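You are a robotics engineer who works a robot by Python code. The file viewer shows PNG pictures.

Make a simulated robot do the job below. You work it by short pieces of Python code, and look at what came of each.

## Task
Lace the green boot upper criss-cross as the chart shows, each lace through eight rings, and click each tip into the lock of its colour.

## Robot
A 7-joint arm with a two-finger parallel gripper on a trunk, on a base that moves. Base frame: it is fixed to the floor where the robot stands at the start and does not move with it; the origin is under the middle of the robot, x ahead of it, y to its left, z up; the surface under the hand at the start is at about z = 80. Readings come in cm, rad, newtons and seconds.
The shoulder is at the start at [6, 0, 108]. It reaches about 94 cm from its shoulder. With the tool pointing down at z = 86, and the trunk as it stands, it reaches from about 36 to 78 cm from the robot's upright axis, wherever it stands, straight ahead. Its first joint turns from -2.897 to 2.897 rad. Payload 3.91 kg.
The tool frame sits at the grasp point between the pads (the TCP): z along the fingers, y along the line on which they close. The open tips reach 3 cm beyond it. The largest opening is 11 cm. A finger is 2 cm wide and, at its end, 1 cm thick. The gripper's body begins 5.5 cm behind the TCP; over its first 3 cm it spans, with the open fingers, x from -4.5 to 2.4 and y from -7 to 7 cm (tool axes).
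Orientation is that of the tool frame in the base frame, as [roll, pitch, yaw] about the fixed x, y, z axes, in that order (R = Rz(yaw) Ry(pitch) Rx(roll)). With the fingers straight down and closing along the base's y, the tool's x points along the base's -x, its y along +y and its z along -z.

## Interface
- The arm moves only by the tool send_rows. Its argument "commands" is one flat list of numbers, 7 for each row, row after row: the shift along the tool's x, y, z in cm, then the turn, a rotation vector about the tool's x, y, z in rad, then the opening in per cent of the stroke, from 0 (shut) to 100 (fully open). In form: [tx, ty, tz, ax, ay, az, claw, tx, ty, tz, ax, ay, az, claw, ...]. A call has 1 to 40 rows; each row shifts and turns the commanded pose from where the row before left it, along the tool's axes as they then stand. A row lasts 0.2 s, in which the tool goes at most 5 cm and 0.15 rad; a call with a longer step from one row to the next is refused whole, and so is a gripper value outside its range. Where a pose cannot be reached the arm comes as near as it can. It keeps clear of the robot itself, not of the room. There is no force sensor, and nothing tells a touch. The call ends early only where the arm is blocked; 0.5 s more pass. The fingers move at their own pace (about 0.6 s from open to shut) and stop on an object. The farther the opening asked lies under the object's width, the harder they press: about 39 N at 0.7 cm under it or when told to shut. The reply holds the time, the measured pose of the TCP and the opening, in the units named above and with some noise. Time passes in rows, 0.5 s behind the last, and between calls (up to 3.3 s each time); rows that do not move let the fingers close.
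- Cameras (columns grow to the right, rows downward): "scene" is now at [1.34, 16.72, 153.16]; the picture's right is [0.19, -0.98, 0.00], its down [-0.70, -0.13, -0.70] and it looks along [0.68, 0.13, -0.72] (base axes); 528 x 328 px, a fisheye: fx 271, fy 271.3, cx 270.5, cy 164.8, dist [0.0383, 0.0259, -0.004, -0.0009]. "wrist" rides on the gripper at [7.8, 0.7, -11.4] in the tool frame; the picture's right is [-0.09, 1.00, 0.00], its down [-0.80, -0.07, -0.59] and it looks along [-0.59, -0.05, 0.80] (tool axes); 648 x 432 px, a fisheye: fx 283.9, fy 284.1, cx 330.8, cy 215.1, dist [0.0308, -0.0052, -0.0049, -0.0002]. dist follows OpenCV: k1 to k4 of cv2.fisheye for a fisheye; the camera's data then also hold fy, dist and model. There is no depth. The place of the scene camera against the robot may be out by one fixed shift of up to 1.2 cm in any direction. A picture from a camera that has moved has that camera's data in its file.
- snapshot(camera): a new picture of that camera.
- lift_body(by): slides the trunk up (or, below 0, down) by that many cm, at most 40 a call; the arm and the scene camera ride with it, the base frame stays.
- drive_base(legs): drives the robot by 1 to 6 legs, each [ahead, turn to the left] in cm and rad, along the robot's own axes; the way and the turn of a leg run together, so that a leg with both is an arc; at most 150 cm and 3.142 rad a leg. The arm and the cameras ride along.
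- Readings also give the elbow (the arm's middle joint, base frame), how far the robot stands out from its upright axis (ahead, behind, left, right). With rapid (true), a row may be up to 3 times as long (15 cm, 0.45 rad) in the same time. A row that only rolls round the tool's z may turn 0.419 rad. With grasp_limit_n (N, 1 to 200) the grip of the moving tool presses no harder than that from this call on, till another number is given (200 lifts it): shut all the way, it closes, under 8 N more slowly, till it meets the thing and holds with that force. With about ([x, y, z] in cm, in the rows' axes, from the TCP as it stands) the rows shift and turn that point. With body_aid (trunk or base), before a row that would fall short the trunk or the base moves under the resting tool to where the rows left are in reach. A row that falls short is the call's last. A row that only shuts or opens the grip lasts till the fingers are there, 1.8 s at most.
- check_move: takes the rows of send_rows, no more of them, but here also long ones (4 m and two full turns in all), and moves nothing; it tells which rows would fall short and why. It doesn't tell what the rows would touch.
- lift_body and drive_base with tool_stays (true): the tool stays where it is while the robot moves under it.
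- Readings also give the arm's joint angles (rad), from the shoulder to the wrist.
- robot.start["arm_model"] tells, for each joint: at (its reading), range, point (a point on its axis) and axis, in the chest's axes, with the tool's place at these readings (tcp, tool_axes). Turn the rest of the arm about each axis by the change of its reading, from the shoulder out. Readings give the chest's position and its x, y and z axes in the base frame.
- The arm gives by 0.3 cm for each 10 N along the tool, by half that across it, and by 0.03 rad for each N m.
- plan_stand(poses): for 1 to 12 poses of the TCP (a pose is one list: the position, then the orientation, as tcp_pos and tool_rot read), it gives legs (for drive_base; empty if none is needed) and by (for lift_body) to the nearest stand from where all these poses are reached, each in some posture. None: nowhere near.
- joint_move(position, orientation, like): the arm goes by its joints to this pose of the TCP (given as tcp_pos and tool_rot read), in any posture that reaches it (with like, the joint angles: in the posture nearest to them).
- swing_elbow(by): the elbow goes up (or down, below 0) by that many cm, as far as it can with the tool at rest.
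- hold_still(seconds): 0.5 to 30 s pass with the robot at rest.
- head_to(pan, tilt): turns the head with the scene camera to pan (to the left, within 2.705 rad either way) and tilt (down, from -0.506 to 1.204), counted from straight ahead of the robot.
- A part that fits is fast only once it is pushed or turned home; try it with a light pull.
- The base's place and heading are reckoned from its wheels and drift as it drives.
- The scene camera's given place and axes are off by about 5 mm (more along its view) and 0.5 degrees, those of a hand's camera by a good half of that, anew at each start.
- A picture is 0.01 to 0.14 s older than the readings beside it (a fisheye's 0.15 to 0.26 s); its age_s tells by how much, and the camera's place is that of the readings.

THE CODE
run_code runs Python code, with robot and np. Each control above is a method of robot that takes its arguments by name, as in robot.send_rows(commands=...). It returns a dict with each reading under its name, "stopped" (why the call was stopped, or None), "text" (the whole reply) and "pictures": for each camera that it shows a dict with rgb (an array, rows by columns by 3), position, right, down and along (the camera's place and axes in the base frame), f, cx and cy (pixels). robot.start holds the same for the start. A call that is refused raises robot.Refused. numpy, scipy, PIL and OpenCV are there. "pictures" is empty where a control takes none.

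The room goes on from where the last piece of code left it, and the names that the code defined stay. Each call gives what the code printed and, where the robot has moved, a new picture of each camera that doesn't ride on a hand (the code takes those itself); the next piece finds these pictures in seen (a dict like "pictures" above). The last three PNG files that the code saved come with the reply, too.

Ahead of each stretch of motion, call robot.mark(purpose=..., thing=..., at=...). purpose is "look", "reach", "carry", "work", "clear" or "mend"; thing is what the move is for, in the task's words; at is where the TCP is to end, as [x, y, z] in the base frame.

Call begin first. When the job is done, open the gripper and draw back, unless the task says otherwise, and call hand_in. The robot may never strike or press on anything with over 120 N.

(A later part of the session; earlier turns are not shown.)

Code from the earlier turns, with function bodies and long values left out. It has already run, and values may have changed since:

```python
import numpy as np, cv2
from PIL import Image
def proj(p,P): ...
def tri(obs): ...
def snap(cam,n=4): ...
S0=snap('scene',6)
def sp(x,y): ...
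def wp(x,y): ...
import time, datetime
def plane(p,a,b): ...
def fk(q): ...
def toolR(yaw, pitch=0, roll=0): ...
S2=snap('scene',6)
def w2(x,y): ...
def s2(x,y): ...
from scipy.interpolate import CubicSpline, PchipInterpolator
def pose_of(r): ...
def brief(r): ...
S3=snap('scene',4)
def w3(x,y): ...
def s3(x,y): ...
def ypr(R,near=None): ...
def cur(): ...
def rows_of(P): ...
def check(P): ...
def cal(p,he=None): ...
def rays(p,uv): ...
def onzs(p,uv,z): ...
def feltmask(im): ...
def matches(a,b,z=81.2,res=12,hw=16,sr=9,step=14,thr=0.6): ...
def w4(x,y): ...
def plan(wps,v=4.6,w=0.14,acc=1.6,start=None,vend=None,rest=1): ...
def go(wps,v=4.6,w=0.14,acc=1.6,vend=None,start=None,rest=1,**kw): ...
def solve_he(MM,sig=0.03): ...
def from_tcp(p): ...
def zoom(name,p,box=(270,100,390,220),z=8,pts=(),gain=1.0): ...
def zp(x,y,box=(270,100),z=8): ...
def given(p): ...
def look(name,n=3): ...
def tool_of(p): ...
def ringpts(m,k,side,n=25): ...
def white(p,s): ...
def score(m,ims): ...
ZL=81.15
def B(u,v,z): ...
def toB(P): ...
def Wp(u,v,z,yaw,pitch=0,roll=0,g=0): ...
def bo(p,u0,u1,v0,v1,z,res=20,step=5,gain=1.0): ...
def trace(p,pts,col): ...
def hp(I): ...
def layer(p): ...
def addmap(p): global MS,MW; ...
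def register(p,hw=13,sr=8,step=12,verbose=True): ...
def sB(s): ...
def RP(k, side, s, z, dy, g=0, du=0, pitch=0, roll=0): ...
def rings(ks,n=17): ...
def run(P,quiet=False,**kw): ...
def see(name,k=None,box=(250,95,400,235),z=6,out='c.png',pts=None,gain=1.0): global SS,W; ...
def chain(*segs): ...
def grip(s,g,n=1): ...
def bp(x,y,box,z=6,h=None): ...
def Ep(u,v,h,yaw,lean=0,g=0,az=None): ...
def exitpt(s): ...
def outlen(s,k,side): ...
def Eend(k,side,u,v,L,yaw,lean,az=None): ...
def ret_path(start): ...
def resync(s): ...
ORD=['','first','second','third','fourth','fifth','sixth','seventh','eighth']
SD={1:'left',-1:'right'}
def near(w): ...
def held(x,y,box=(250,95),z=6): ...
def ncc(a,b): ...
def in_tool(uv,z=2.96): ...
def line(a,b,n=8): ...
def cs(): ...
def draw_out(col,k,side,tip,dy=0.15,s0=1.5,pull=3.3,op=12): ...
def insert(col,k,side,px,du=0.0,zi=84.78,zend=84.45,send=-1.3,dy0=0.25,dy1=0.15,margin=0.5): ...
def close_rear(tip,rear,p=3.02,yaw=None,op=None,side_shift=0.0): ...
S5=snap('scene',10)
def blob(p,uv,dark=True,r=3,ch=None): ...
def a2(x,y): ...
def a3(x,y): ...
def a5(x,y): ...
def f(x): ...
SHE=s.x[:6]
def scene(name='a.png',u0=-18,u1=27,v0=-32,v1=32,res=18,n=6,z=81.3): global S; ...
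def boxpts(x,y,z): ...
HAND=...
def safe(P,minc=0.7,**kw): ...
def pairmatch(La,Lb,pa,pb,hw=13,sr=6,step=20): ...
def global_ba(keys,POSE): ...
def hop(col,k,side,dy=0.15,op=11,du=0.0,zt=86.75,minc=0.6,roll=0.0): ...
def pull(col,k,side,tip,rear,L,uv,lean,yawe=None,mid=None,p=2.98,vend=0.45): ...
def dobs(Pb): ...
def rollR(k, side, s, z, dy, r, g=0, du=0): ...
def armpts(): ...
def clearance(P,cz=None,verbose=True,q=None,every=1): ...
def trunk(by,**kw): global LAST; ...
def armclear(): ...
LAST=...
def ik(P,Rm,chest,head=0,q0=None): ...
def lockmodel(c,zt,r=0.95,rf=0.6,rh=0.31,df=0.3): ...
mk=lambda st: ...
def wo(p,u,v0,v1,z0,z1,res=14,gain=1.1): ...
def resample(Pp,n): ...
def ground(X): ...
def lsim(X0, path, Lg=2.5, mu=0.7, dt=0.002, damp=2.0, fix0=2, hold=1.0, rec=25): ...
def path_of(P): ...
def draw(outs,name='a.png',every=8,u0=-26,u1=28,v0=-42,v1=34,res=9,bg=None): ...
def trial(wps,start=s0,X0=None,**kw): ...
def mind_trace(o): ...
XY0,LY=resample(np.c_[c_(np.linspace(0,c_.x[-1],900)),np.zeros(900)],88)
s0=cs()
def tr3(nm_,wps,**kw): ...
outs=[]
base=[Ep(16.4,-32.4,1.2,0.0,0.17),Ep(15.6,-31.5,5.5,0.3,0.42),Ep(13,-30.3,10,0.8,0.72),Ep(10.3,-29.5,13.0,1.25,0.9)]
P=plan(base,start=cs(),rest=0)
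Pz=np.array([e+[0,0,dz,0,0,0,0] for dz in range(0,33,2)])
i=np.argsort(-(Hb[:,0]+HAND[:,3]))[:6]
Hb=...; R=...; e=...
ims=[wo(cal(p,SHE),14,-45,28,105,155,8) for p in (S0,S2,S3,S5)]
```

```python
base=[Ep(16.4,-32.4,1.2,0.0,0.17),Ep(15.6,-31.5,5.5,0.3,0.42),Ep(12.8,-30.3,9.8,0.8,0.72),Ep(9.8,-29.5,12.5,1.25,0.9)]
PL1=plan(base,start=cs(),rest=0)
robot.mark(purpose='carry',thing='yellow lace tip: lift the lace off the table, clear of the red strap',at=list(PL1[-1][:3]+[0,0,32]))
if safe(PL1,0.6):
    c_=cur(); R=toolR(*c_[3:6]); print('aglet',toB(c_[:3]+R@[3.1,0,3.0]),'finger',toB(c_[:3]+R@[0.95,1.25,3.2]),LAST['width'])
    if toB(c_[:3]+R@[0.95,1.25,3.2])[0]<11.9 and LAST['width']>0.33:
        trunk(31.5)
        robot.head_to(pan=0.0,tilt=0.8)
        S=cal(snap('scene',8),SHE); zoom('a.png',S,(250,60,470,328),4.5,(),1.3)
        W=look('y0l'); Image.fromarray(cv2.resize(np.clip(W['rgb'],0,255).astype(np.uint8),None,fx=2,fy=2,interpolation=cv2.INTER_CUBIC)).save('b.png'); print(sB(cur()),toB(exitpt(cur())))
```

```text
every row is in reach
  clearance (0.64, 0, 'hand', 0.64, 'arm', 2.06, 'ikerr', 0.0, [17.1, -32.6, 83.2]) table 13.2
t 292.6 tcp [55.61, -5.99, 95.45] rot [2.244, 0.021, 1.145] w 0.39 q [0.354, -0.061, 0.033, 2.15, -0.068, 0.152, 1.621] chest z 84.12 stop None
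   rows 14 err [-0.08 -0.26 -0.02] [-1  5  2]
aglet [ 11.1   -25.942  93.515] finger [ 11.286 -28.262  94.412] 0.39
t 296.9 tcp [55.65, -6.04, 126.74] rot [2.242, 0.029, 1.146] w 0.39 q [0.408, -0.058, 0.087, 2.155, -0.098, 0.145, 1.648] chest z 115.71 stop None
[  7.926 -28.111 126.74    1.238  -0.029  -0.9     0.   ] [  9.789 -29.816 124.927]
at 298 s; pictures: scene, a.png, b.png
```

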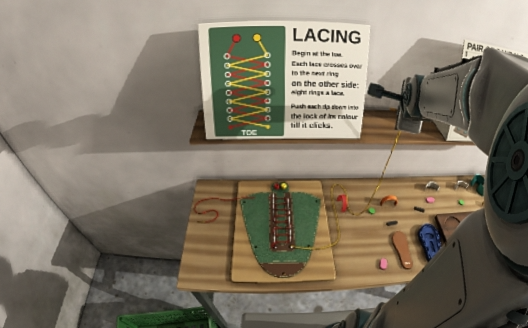

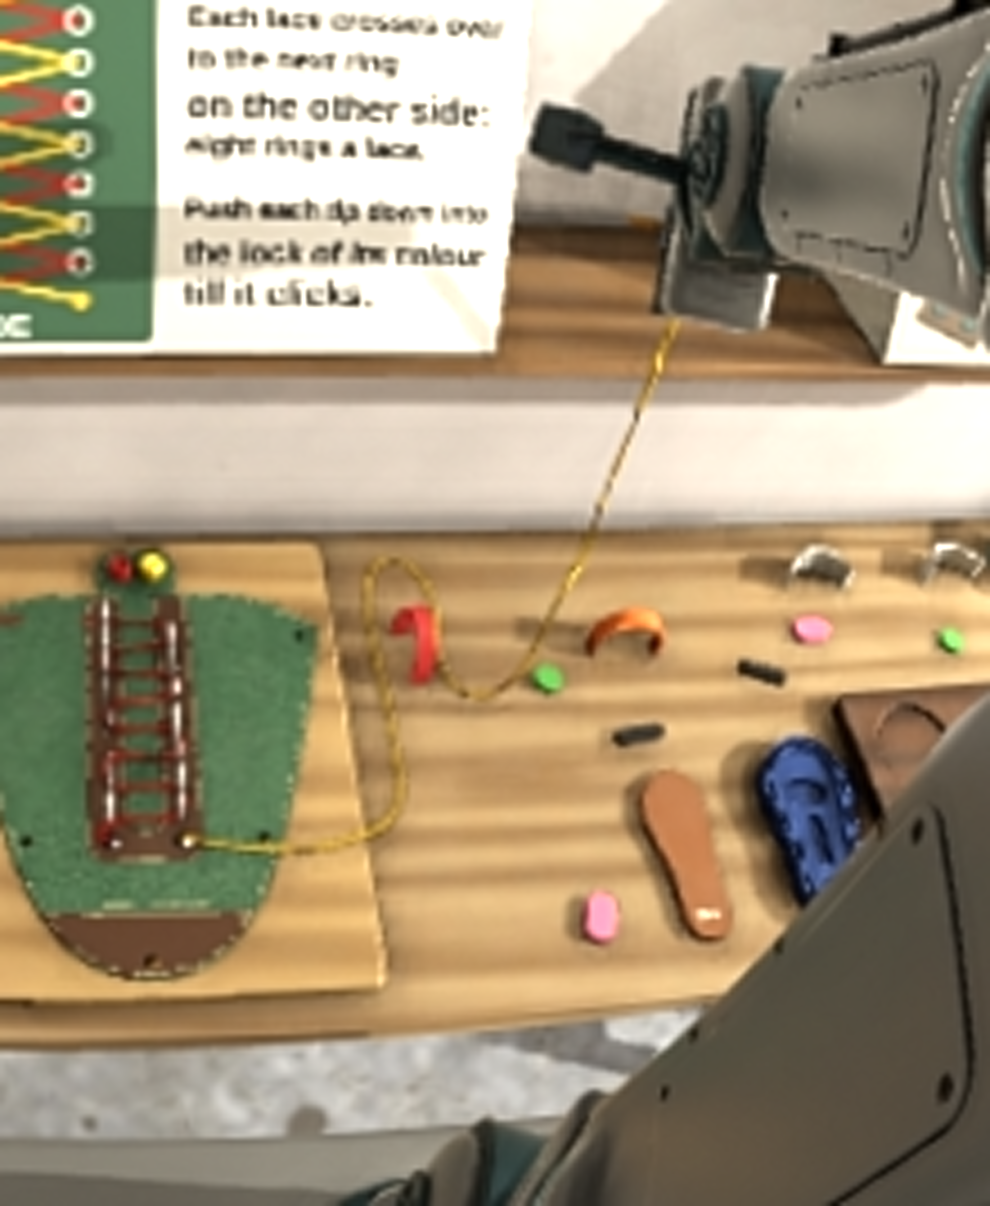

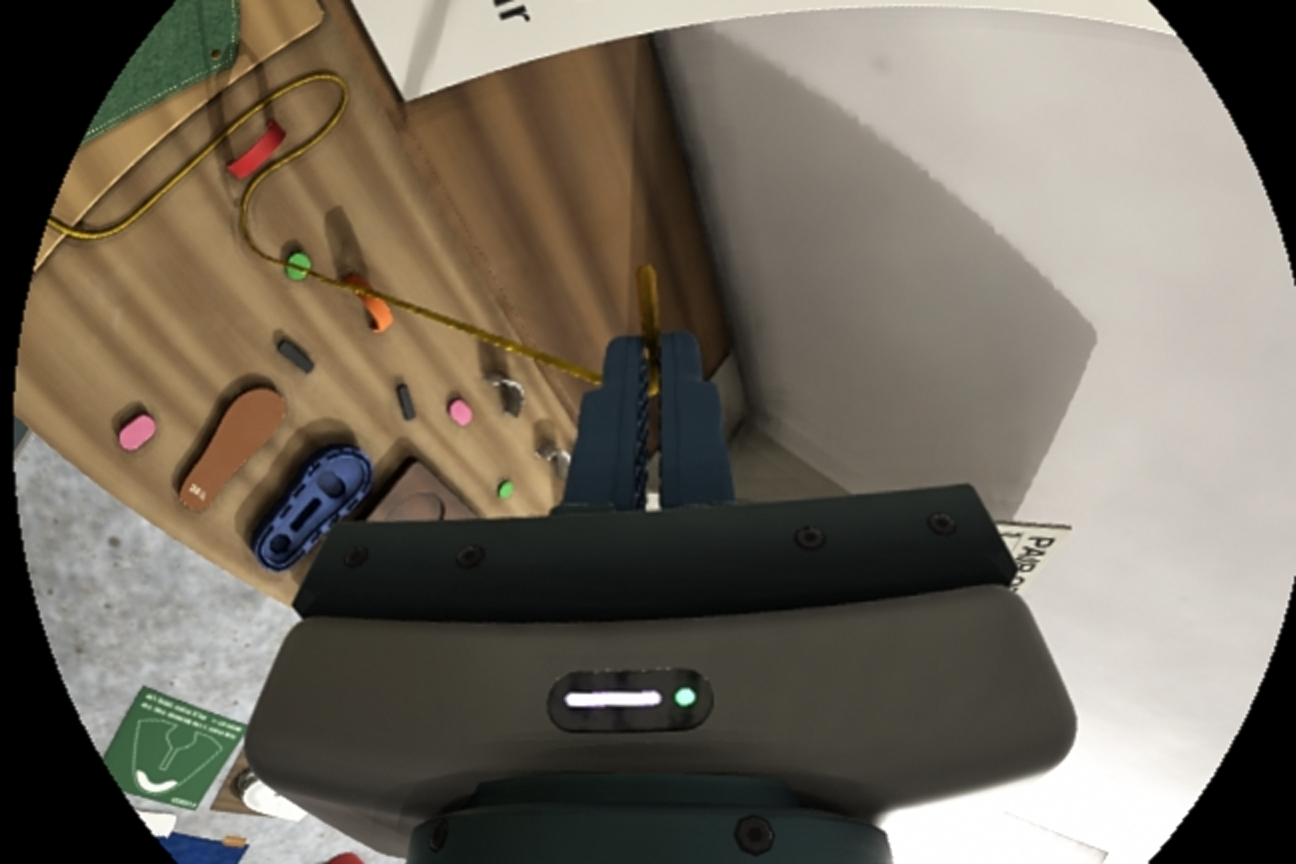

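```python
W=register(look('y0l',8)); SS=tool_of(W); print(sB(SS))
ym=lambda p: (lambda r:(r[...,0]+r[...,1])/2-r[...,2]*1.0)(p['rgb'].astype(np.float32))
PLall=np.vstack([PL1]+[PL1[-1]+[0,0,31.4*x,0,0,0,0] for x in np.linspace(0,1,19)[1:]])
pa=path_of(PLall); pa[0,:3]=XY0[-2]; 
fits={}
im=cv2.resize(np.clip(W['rgb']*1.2,0,255).astype(np.uint8)[20:220,10:330],None,fx=4.5,fy=4.5,interpolation=cv2.INTER_CUBIC)
cols=[(0,255,255),(255,0,255),(0,0,255),(255,255,255)]
for (Lg,mu),col in zip([(2.0,0.6),(2.5,0.5),(2.5,0.9),(3.2,0.9)],cols):
    o,m=lsim(XY0,pa,Lg=Lg,mu=mu,rec=10,hold=1.5); fits[Lg,mu]=o[-1]; print(Lg,mu,m)
    for X in o[-1]:
        uv=(proj(W,B(*X))-[10,20]+.5)*4.5-.5; cv2.circle(im,tuple(int(round(a)) for a in uv),2,col,-1)
Image.fromarray(im).save('a.png')
```

```text
register: only 0 matches
[  7.856 -28.194 126.794   1.236  -0.028  -0.903   0.   ]
2.0 0.6 {'strap': 1.1, 'green': 0.9, 'pink': 2.5}
2.5 0.5 {'strap': 0.7, 'green': 0.9, 'pink': 2.5}
2.5 0.9 {'strap': 0.9, 'green': 0.9, 'pink': 2.5}
3.2 0.9 {'strap': 0.5, 'green': 0.9, 'pink': 2.5}
at 298 s; pictures: a.png
```

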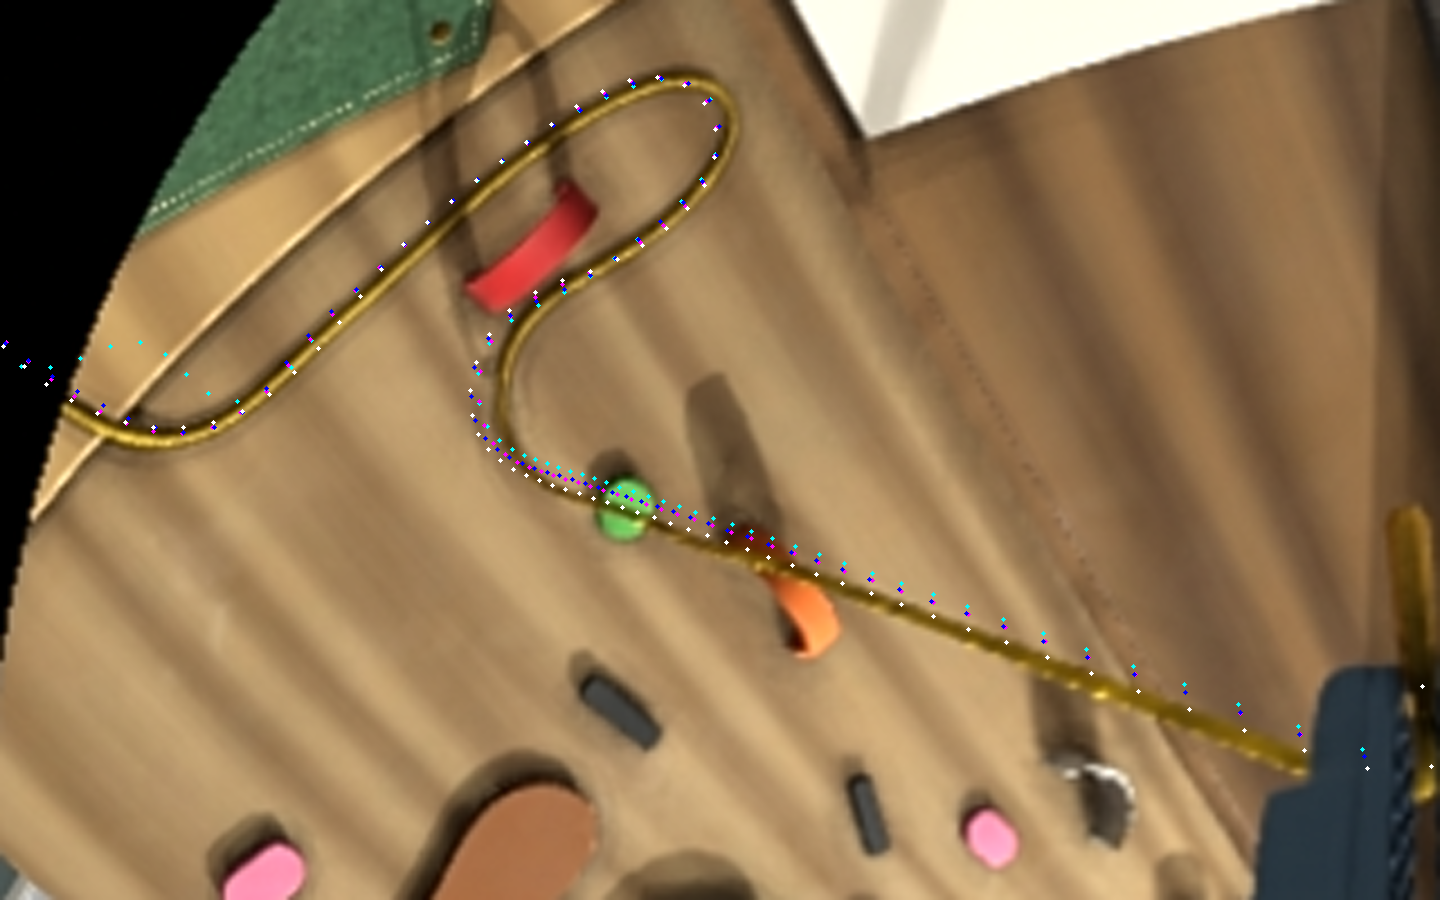

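```python
PARS=[(3.0,1.1),(3.5,0.8)]
ST0={p:lsim(XY0,pa,Lg=p[0],mu=p[1],rec=10,hold=1.5)[0][-1] for p in PARS}
e0=pa[-1]
def cross_path(x):
    v1,h1,v2,h2,v3,h3,u1=x
    K=np.array([e0[:3],[u1,v1,ZL+h1],[u1,v2,ZL+h2],[u1-1,v3,ZL+h3],[5,-6,ZL+max(h3+3,64)]])
    d=np.r_[0,np.cumsum(np.linalg.norm(np.diff(K,axis=0),axis=1))]; n=int(d[-1]/2.6)+1
    return np.c_[PchipInterpolator(d,K)(np.linspace(0,d[-1],n+1)),np.tile(e0[3:],(n+1,1))]
def cost(x,ret=False):
    r=[]; oo=[]
    for p in PARS:
        o,m=lsim(ST0[p],cross_path(x),Lg=p[0],mu=p[1],rec=10,hold=0.2); d=mind_trace(o)+0.1; r.append(d[25:].min()); oo.append((o,d))
    return oo if ret else min(r)
rng=np.random.default_rng(0); best=[]; t0=time.time()
x0=np.array([-26,49,-18,54,-8,58,11.8]); sd=np.array([2,2,2,2,3,3,0])
while time.time()-t0<50:
    x=(x0 if len(best)<12 else max(best,key=lambda a:a[0])[1])+sd*rng.normal(size=7)*(1 if len(best)<12 else 0.5)*(len(best)>0); best.append((cost(x),x))
for c_,x in sorted(best,key=lambda a:-a[0])[:8]: print(round(c_,2),x.round(1))
print(len(best),best[0])
```

```text
1.81 [-29.4  50.7 -19.5  57.  -14.6  62.3  11.8]
1.75 [-28.1  51.7 -19.5  57.  -13.5  64.2  11.8]
1.73 [-28.7  51.5 -20.9  56.1  -9.4  65.8  11.8]
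1.73 [-28.2  49.4 -18.7  56.4 -13.2  63.4  11.8]
1.7 [-28.9  48.6 -18.2  56.2 -11.3  64.1  11.8]
1.68 [-28.6  53.1 -18.5  56.8 -14.2  62.7  11.8]
1.68 [-27.   50.8 -18.7  57.8 -14.5  64.5  11.8]
1.67 [-25.7  51.  -19.9  55.9 -14.   64.2  11.8]
40 (np.float64(0.551714898850258), array([-26. ,  49. , -18. ,  54. ,  -8. ,  58. ,  11.8]))
at 298 s; pictures: none, as the robot has not moved
```

```python
s0=cs(); y=1.25
cross=[Ep(11.3,-28.7,51,y,0.9),Ep(11.6,-19.3,56.7,y,0.9),Ep(10.6,-13.7,63.5,y,0.9)]
hov=RP(1,1,-3.8,86.5,0.3,0,0,0.08)
opts={'ccw':[Ep(0,-9,72,y,0.85),Ep(-17,-7,78,y,0.7),Ep(-22,-13,62,y,0.6),Ep(-18,-27,50,y,0.5),Ep(-6,-31,38,y,0.35),Ep(4,-29.5,27,y,0.25),Ep(5,-19,15,y,0.1),Ep(-1,-14,6,y),Ep(-3,-7,2.8,y)],
      'cw':[Ep(5,-15,67,y,0.85),Ep(2,-27,61,y,0.75),Ep(-12,-31,48,y,0.55),Ep(-19,-24,35,y,0.4),Ep(-18,-9,20,y,0.2),Ep(-13,-1,9,y),Ep(-6,-2,3.2,y)],
      'cw2':[Ep(5,-15,67,y,0.85),Ep(3,-27,60,y,0.75),Ep(-8,-31,48,y,0.55),Ep(-18,-28,36,y,0.4),Ep(-18,-16,22,y,0.2),Ep(-12,-8,9,y),Ep(-5,-4,3.2,y)],
      'ccw2':[Ep(0,-6,70,y,0.85),Ep(-14,4,75,y,0.7),Ep(-19,6,62,y,0.6),Ep(-19,-12,48,y,0.5),Ep(-15,-28,35,y,0.35),Ep(-3,-29,23,y,0.25),Ep(1,-21,13,y,0.1),Ep(-2.5,-13,5.5,y),Ep(-3,-7,2.8,y)]}
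outs=[]
for k_,w_ in opts.items():
    P=plan(cross+w_+[hov],start=s0,v=4.2,rest=1); o,m=lsim(ST0[PARS[0]],path_of(P),Lg=3.2,mu=0.95,rec=25,hold=0.6); print(k_,len(P),m); outs.append(o)
draw(outs,every=12)
```

```text
ccw 46 {'strap': 1.1, 'green': 5.5, 'pink': 2.4}
cw 36 {'strap': 1.1, 'green': 5.6, 'pink': 3.1}
cw2 36 {'strap': 1.1, 'green': 5.7, 'pink': 2.3}
ccw2 46 {'strap': 1.1, 'green': 5.6, 'pink': 4.0}
at 298 s; pictures: a.png
```

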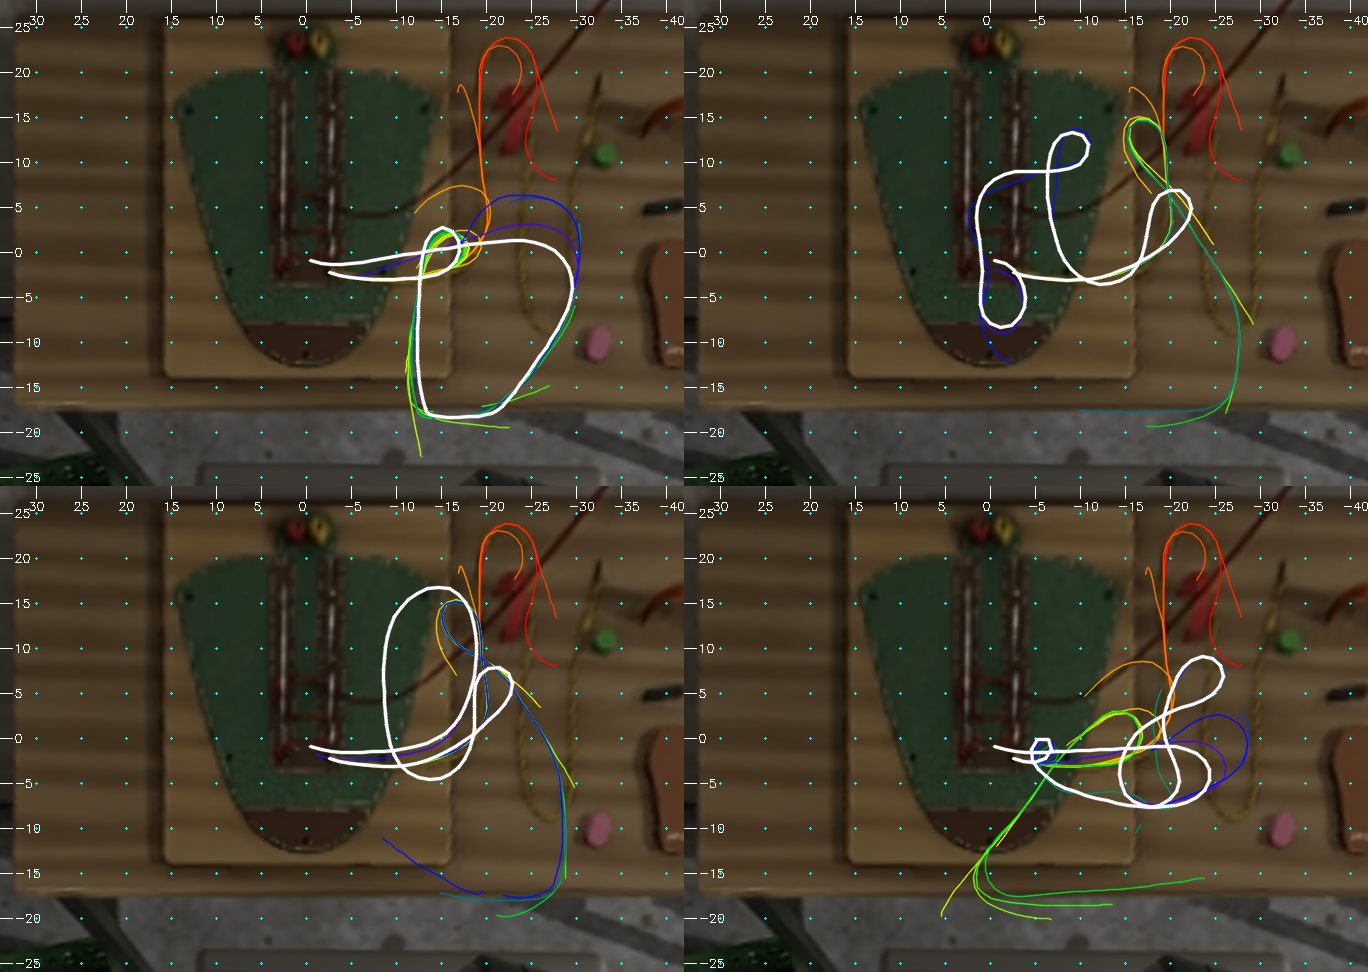

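```python
def ground(X):
    e=np.minimum(16-np.abs(X[:,1]),np.minimum(X[:,0]+14,26-X[:,0])); return 80.2+1.1*np.clip(e/1.5+0.5,0,1)
def turning(X):
    a=np.unwrap(np.arctan2(np.diff(X[:,1]),np.diff(X[:,0]))); return round(float((a[-1]-a[0])/np.pi),2)
opts={'heelU':[Ep(9,-11,60,y,0.85),Ep(2,-11,50,y,0.7),Ep(-10,-13,37,y,0.5),Ep(-18,-13,24,y,0.3),Ep(-17,-6,13,y,0.1),Ep(-10,-4,5,y),Ep(-4.5,-4,2.6,y)],
      'heelS':[Ep(9,-11,61,y,0.85),Ep(3,-12,52,y,0.7),Ep(-8,-19,40,y,0.5),Ep(-17,-22,27,y,0.3),Ep(-17,-14,16,y,0.1),Ep(-11,-8,6,y),Ep(-4.5,-4.5,2.6,y)],
      'toe':[Ep(3,-14,73,y,0.85),Ep(-11,-15,85,y,0.7),Ep(-19,-5,82,y,0.7),Ep(-17,5,72,y,0.6),Ep(-20,0,60,y,0.55),Ep(-19,-18,47,y,0.5),Ep(-13,-30,36,y,0.35),Ep(0,-30,24,y,0.25),Ep(2,-21,13,y,0.1),Ep(-2.5,-13,5.5,y),Ep(-3,-7,2.8,y)],
      'kid':[Ep(3,-14,73,y,0.85),Ep(-11,-14,84,y,0.7),Ep(-20,-7,80,y,0.7),Ep(-21,-12,64,y,0.6),Ep(-18,-28,52,y,0.5),Ep(-5,-32,42,y,0.45),Ep(6,-29,32,y,0.5),Ep(9,-18,22,y,0.6),Ep(6,-11,12,y,0.3),Ep(-2.5,-11,5,y),Ep(-3.5,-6.5,2.8,y)]}
outs=[]
for k_,w_ in opts.items():
    P=plan(cross+w_+[hov],start=s0,v=4.2,rest=1); o,m=lsim(ST0[PARS[0]],path_of(P),Lg=3.2,mu=0.95,rec=25,hold=0.6); print(k_,len(P),m,turning(o[-1])); outs.append(o)
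draw(outs,every=12)
```

```text
heelU 31 {'strap': 0.0, 'green': 5.6, 'pink': 15.0} -1.01
heelS 32 {'strap': 0.0, 'green': 5.6, 'pink': 10.1} -1.01
toe 51 {'strap': 1.1, 'green': 5.6, 'pink': 6.2} 0.99
kid 49 {'strap': 1.1, 'green': 5.6, 'pink': 5.1} 0.99
at 298 s; pictures: a.png
```

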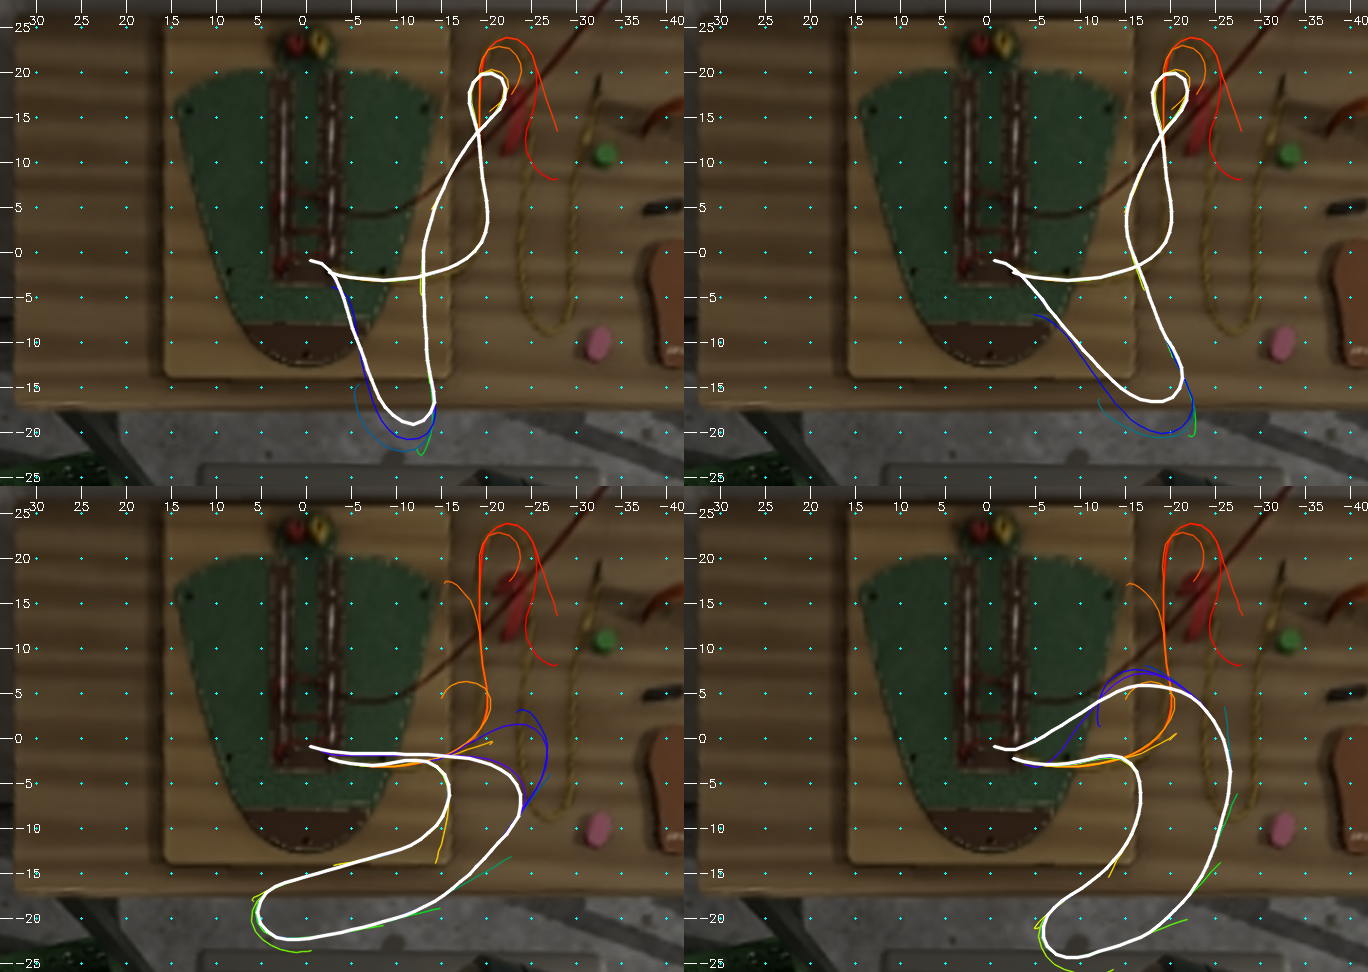

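```python
opts={'t1':[Ep(3,-14,73,y,0.85),Ep(-8,-15,84,y,0.75),Ep(-11,-5,82,y,0.7),Ep(-9,7,71,y,0.6),Ep(-13.5,2,60,y,0.55),Ep(-15,-17,47,y,0.5),Ep(-11,-30,35,y,0.35),Ep(1,-30,24,y,0.25),Ep(3,-21,13,y,0.1),Ep(-2.5,-13,5.5,y),Ep(-3,-7,2.8,y)],
      't2':[Ep(3,-14,73,y,0.85),Ep(-8,-14,85,y,0.75),Ep(-11,-3,82,y,0.7),Ep(-10,6,70,y,0.6),Ep(-15,-1,59,y,0.55),Ep(-15.5,-19,46,y,0.5),Ep(-9,-30.5,35,y,0.35),Ep(3,-29,24,y,0.25),Ep(4,-19,13,y,0.1),Ep(-2,-12,5.5,y),Ep(-3.2,-6.5,2.8,y)],
      't3':[Ep(3,-14,73,y,0.85),Ep(-8,-14,86,y,0.75),Ep(-12,-4,84,y,0.7),Ep(-12,2,72,y,0.6),Ep(-16,-6,60,y,0.55),Ep(-16,-22,48,y,0.5),Ep(-8,-31,38,y,0.35),Ep(4,-30,27,y,0.3),Ep(6,-19,16,y,0.2),Ep(0,-12,6.5,y),Ep(-3.2,-6.5,2.8,y)],
      't4':[Ep(3,-14,73,y,0.85),Ep(-7,-14,84,y,0.75),Ep(-10,-1,80,y,0.7),Ep(-10,10,67,y,0.6),Ep(-15,3,56,y,0.55),Ep(-15.5,-15,43,y,0.5),Ep(-12,-28,31,y,0.35),Ep(-1,-28,20,y,0.25),Ep(0,-19,10.5,y,0.1),Ep(-3,-12,4.8,y),Ep(-3,-6.5,2.8,y)]}
outs=[]
for k_,w_ in opts.items():
    P=plan(cross+w_+[hov],start=s0,v=4.2,rest=1); o,m=lsim(ST0[PARS[0]],path_of(P),Lg=3.2,mu=0.95,rec=25,hold=0.6); print(k_,len(P),m,turning(o[-1])); outs.append(o)
draw(outs,every=12)
```

```text
t1 50 {'strap': 1.1, 'green': 5.6, 'pink': 7.0} 0.99
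t2 50 {'strap': 1.1, 'green': 5.6, 'pink': 8.3} 0.99
t3 50 {'strap': 1.1, 'green': 5.6, 'pink': 7.8} 0.99
t4 50 {'strap': 1.1, 'green': 5.6, 'pink': 7.3} 0.99
at 298 s; pictures: a.png
```

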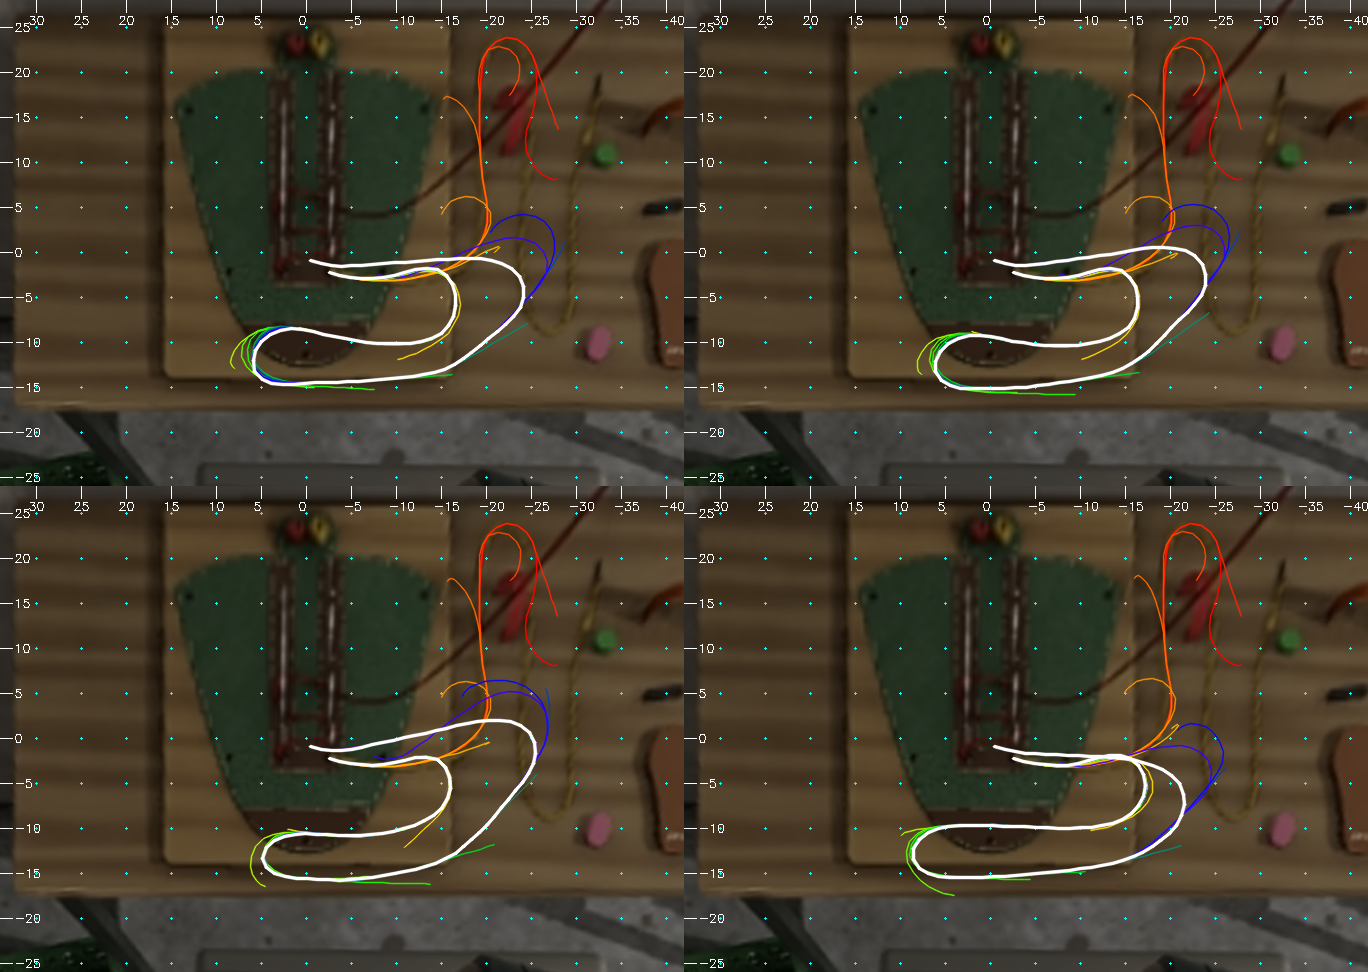

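```python
Pc=plan(cross+[Ep(7.5,-13,68,y,0.88)],start=cs(),v=2.8,rest=1)
o,m=lsim(ST0[PARS[0]],path_of(Pc),Lg=3.2,mu=0.95,rec=10,hold=1.0); print(m,(mind_trace(o)+0.1)[::6].round(1)); XS=o[-1]
def dobs(Pb):
    def bx(lo,hi): return np.linalg.norm(np.maximum(np.maximum(np.array(lo)-Pb,Pb-np.array(hi)),0),axis=-1)
    Q=np.array(Pb,float).copy(); Q[...,0]-=0.3*np.maximum(Q[...,2]-113.4,0)
    def bq(lo,hi): return 0.95*np.linalg.norm(np.maximum(np.maximum(np.array(lo)-Q,Q-np.array(hi)),0),axis=-1)
    return np.minimum.reduce([bx((12.8,-120,111.15),(30,25.8,113.4)),bq((13.1,-21.5,113),(30,21.5,150)),bq((13.1,-90,113),(30,-42,150)),27.5-Pb[...,0]])
robot.mark(purpose='carry',thing='yellow lace tip: lift the far loop over the red strap',at=list(Pc[-1][:3]))
if safe(Pc,1.0):
    S=cal(snap('scene',8),SHE); zoom('a.png',S,(220,60,440,328),4.5,(),1.3)
    W=look('y0m'); Image.fromarray(cv2.resize(np.clip(W['rgb'],0,255).astype(np.uint8),None,fx=2,fy=2,interpolation=cv2.INTER_CUBIC)).save('b.png')
```

```text
{'strap': 1.1, 'green': 5.6, 'pink': 15.0} [1.1 1.3 1.7 2.  2.  2.  2.  2.  2.  2.  2.  2.  2.  2.  1.8 1.8 1.8 2.  2.3 2.6 2.6 2.7 2.5 2.5 2.4 2.3 2.3 2.3 2.3 2.2 2.2 2.2 2.2 2.2]
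every row is in reach
  clearance (6.17, 6, 'hand', 6.17, 'arm', 25.2, 'ikerr', 0.0, [9.7, -21.9, 137.6]) table 34.8
t 301.8 tcp [54.47, 10.02, 151.15] rot [2.283, -0.221, 1.261] w 0.39 q [0.276, -0.234, 0.204, 1.597, 0.098, 0.895, 1.796] chest z 115.66 stop None
   rows 15 err [-0.16 -0.19 -0.09] [1 0 1]
at 306 s; pictures: scene, a.png, b.png
```

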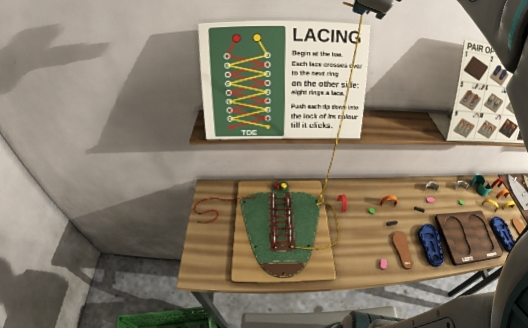

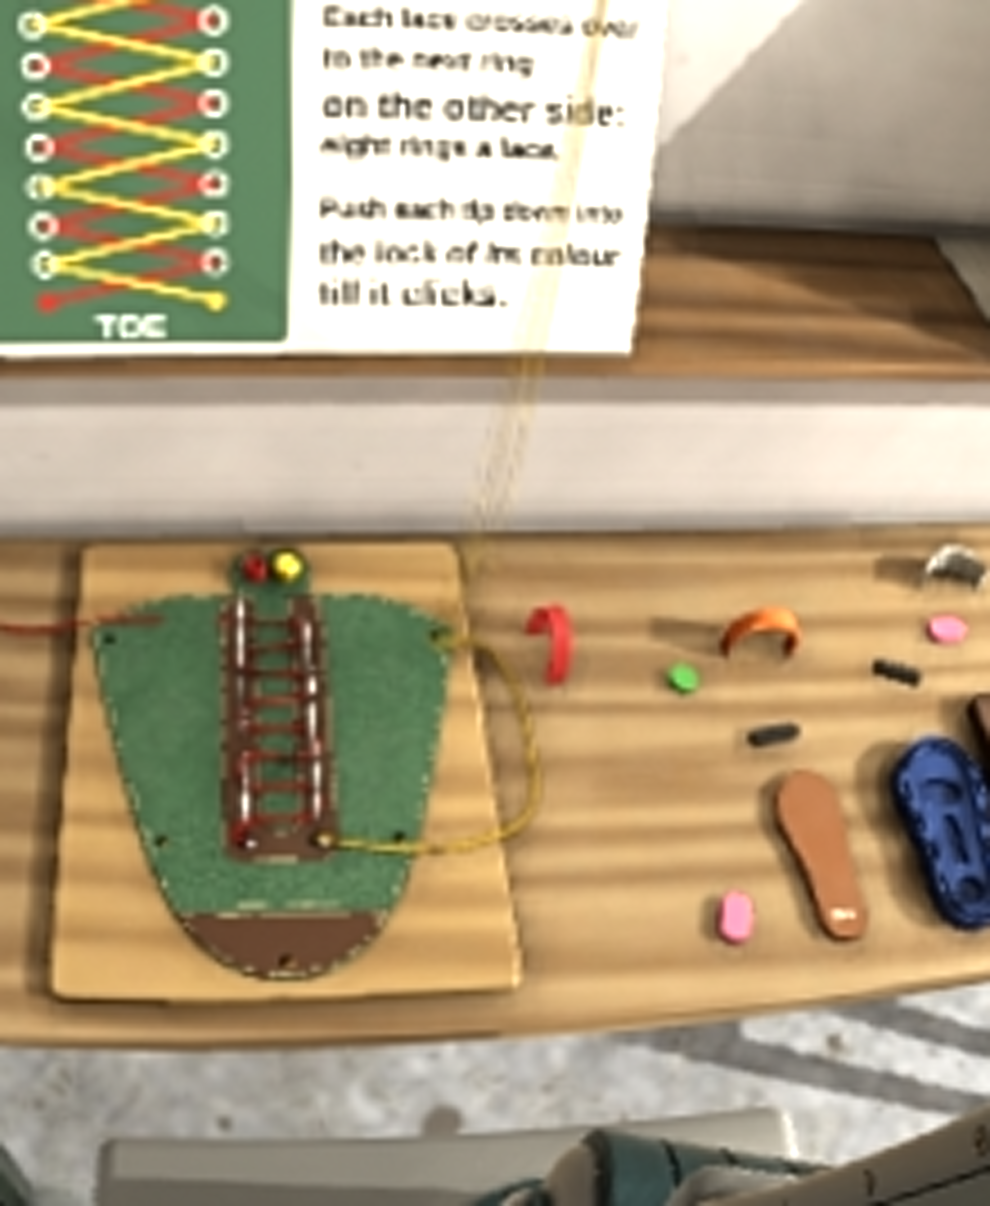

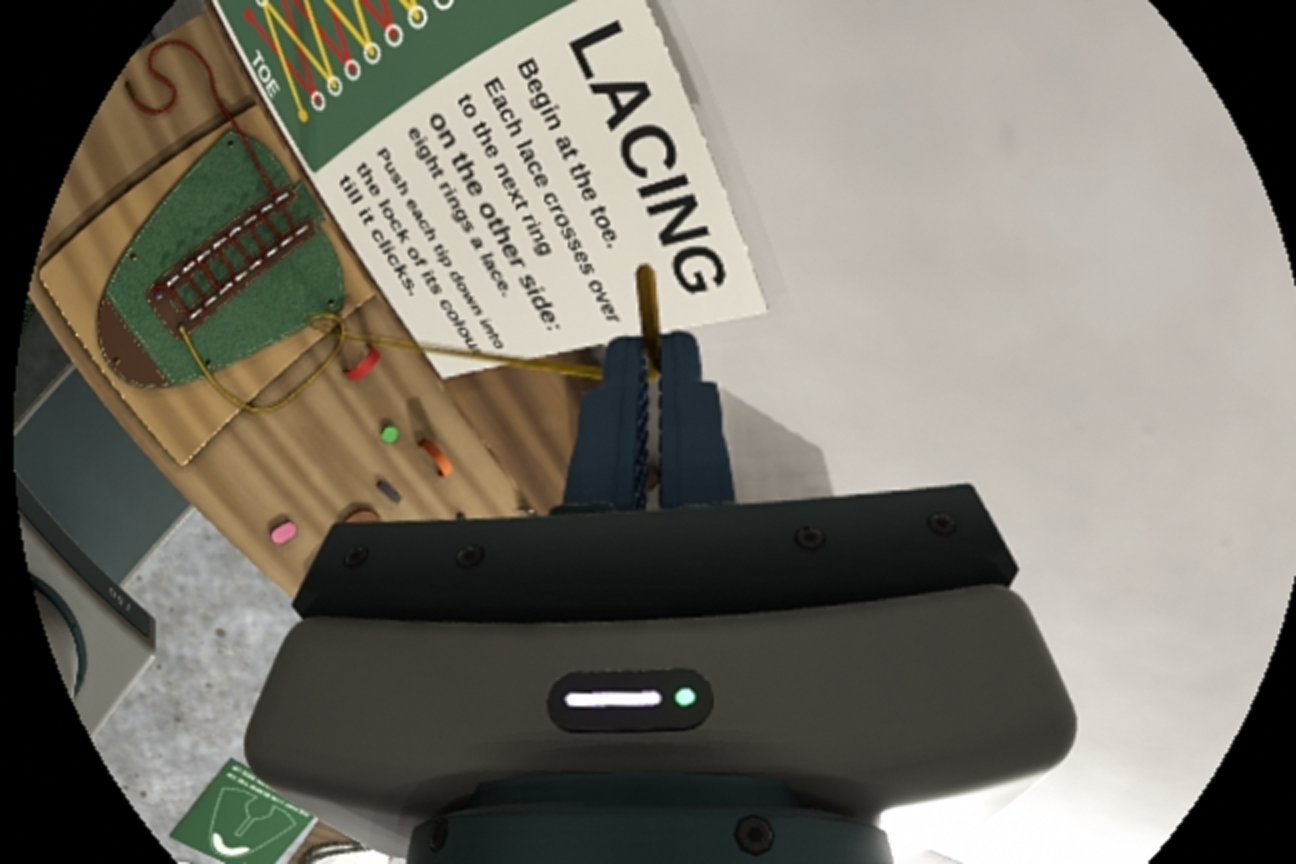

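```python
w_=[Ep(1,-14,76,y,0.85),Ep(-8,-14,85,y,0.85),Ep(-12,-4,83.5,y,0.8),Ep(-12,2,72,y,0.68),Ep(-16,-6,60,y,0.55),Ep(-16,-22,48,y,0.45),Ep(-8,-31,38,y,0.35),Ep(3.5,-30,27,y,0.3),Ep(5,-19,16,y,0.2),Ep(-0.5,-12,6.5,y,0.05),Ep(-3.3,-6.5,2.8,y)]
P=plan(w_+[hov],start=cs(),v=4.0,rest=2,vend=0.7)
outs=[]
for Lg,mu,dm in [(3.2,0.95,2.0),(3.4,0.7,0.7)]:
    o,m=lsim(XS,path_of(P),Lg=Lg,mu=mu,damp=dm,rec=25,hold=0.6); print(len(P),m,turning(o[-1])); outs.append(o)
draw(outs,every=12); check(P); clearance(P)
```

```text
46 {'strap': 2.1, 'green': 8.0, 'pink': 7.5} 0.99
46 {'strap': 2.0, 'green': 7.4, 'pink': 6.3} 0.99
every row is in reach
  clearance (2.22, 32, 'hand', 2.22, 'arm', 12.66, 'ikerr', 0.0, [4.6, -23.8, 105.0]) table 34.7
at 307 s; pictures: scene, a.png
```

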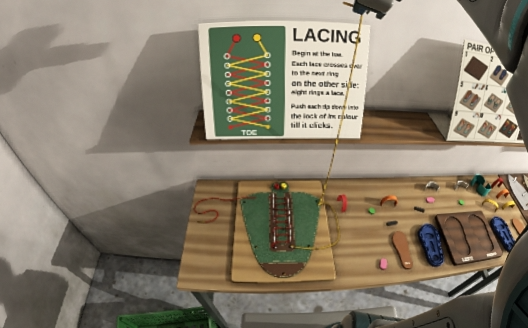

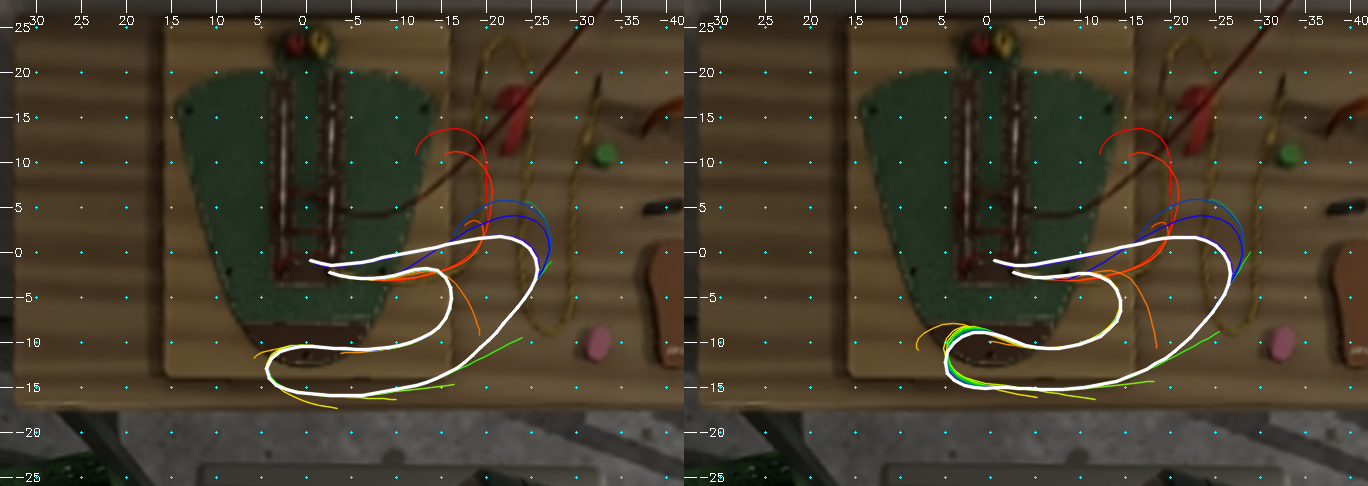

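```python
P=plan(w_+[hov],start=cs(),v=4.7,rest=1,vend=0.8); print(len(P))
robot.mark(purpose='carry',thing='yellow lace tip to the first left ring',at=list(hov[:3]))
if safe(P,1.0):
    see('y1a',1); scene('a.png',-22,27,-36,32,16)
```

```text
39
every row is in reach
  clearance (2.27, 28, 'hand', 2.27, 'arm', 11.57, 'ikerr', 0.0, [4.8, -21.1, 102.9]) table 34.7
t 317.5 tcp [49.31, 21.57, 86.46] rot [3.139, -0.082, 1.181] w 0.39 q [-0.049, 0.768, 0.218, 2.213, -0.552, 0.154, 2.604] chest z 115.58 stop None
   rows 38 err [ 0.18 -0.19 -0.04] [ 2  2 -3]
  reg n 149 shift [ 0.06  0.14 -0.02] rot [-0.3 -1.   0.1] px 0.09
  tool [-0.942 -1.101 86.393  1.271  0.082 -0.002  0.   ] w 0.39 vs cmd [ 0.18 -0.07 -0.11] [-0.  2. -2.]
at 318 s; pictures: scene, c.png, a.png
```

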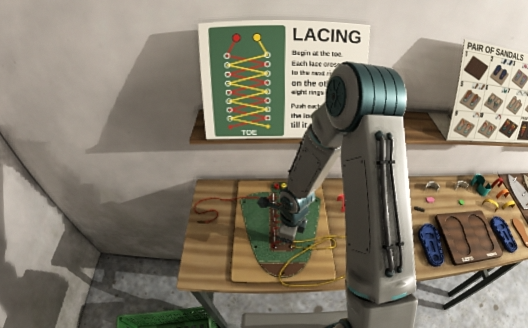

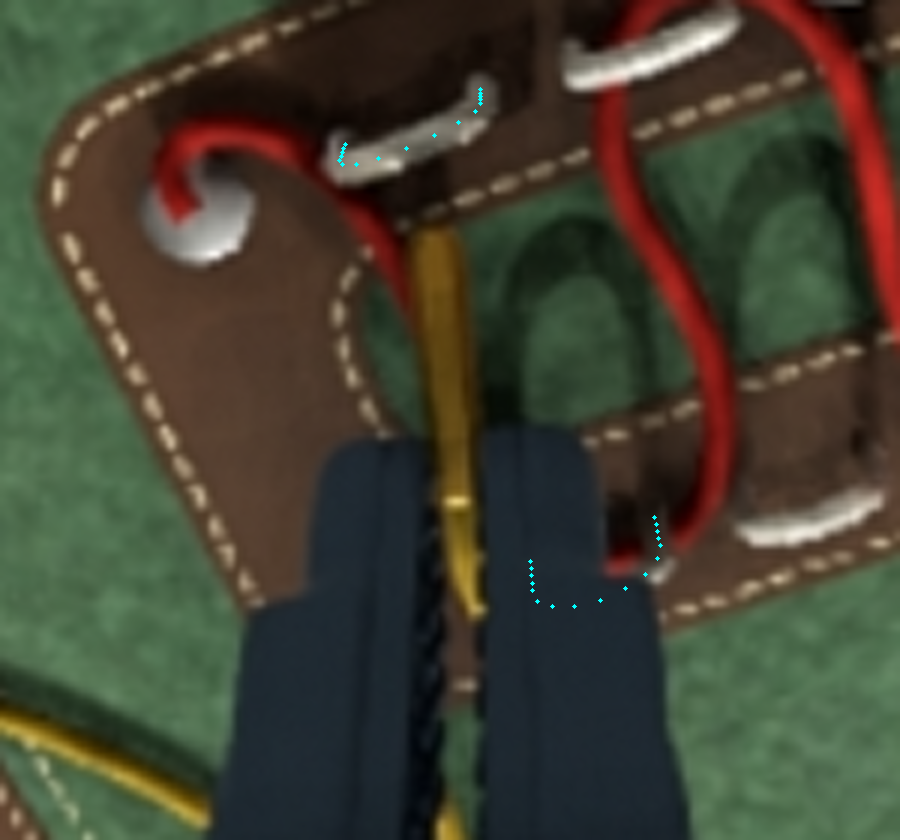

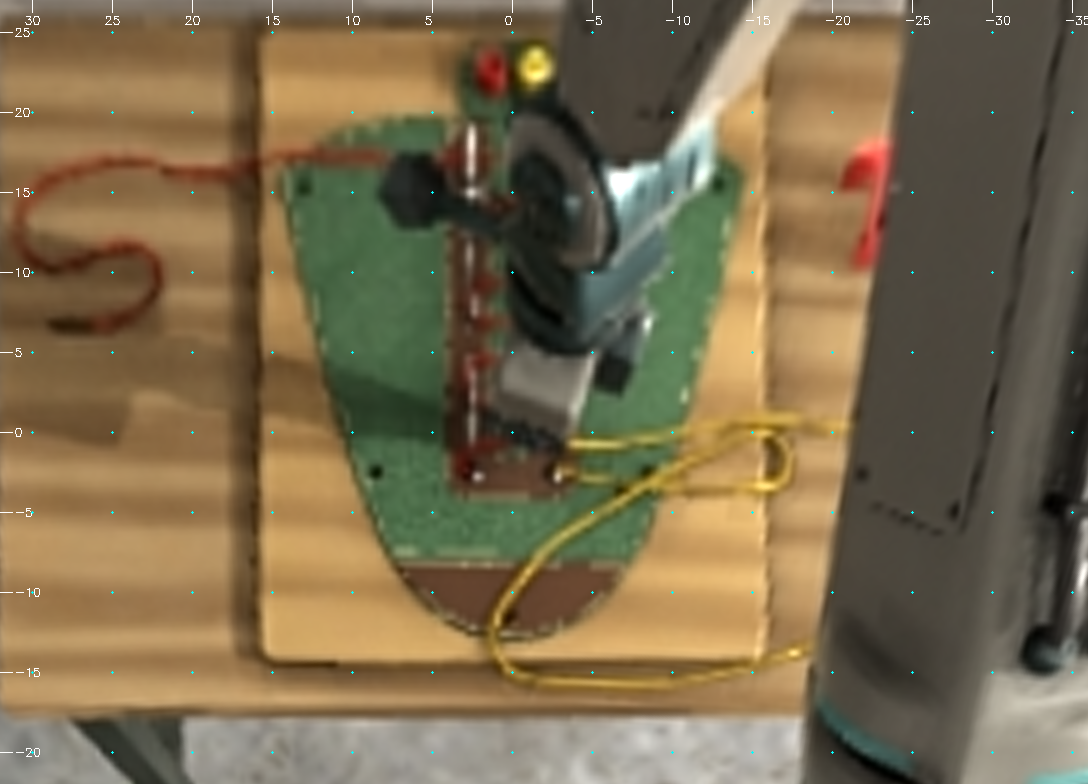

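```python
a=in_tool(zp(432,225,(250,95),6),3.28); b=in_tool(zp(455,500,(250,95),6),3.05); print(a,b,np.linalg.norm(a-b))
def insert(col,k,side,px,du=0.0,zi=84.85,zend=84.65,send=-1.3,dy0=0.25,dy1=0.15,margin=0.5,pitch=0.0,v=0.85):
    robot.mark(purpose='work',thing=f'{col} lace tip through the {ORD[k]} {SD[side]} ring',at=list(RP(k,side,send,zend,dy1)[:3]))
    s0=-(px+margin); resync(SS)
    wp_=[RP(k,side,s0,max(zi+0.35,min(zi+0.9,SS[2]-0.3)),dy0,0,du,pitch),RP(k,side,s0+0.05,zi+0.3,dy0,0,du,pitch),RP(k,side,s0+0.4,zi,dy0-0.02,0,du,pitch),RP(k,side,send-1.0,zi-0.02,(dy0+dy1)/2,0,du,pitch),RP(k,side,send,zend,dy1,0,du,pitch)]
    P=plan([near(w) for w in wp_],v=v,start=SS,rest=2)
    if clearance(P)<0.5: print('NOT RUN'); return
    run(P); see(f'{col}{k}b',k)
insert('yellow',1,1,a[0]+0.26,du=-0.03,zi=84.92,zend=84.72,send=-1.56,dy0=0.27,dy1=0.15,pitch=0.08)
```

```text
[2.957 0.006 3.28 ] [ 0.178 -0.041  3.05 ] 2.7882839456320228
  clearance (10.03, 7, 'hand', 11.2, 'arm', 10.03, 'ikerr', 0.0, [-0.3, 1.1, 84.7]) table 34.6
t 319.0 tcp [50.17, 23.53, 84.72] rot [-3.141, -0.077, 1.326] w 0.39 q [-0.089, 0.827, 0.227, 2.155, -0.593, 0.171, 2.534] chest z 115.58 stop None
   rows 7 err [-0.01 -0.23  0.  ] [-3 -3  1]
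  reg n 120 shift [0.05 0.14 0.08] rot [ 0.1 -0.4 -0.2] px 0.19
  tool [-0.408  0.863 84.677  1.419  0.076  0.     0.   ] w 0.39 vs cmd [-0.14 -0.19 -0.04] [-2. -4.  0.]
at 319 s; pictures: scene, c.png
```

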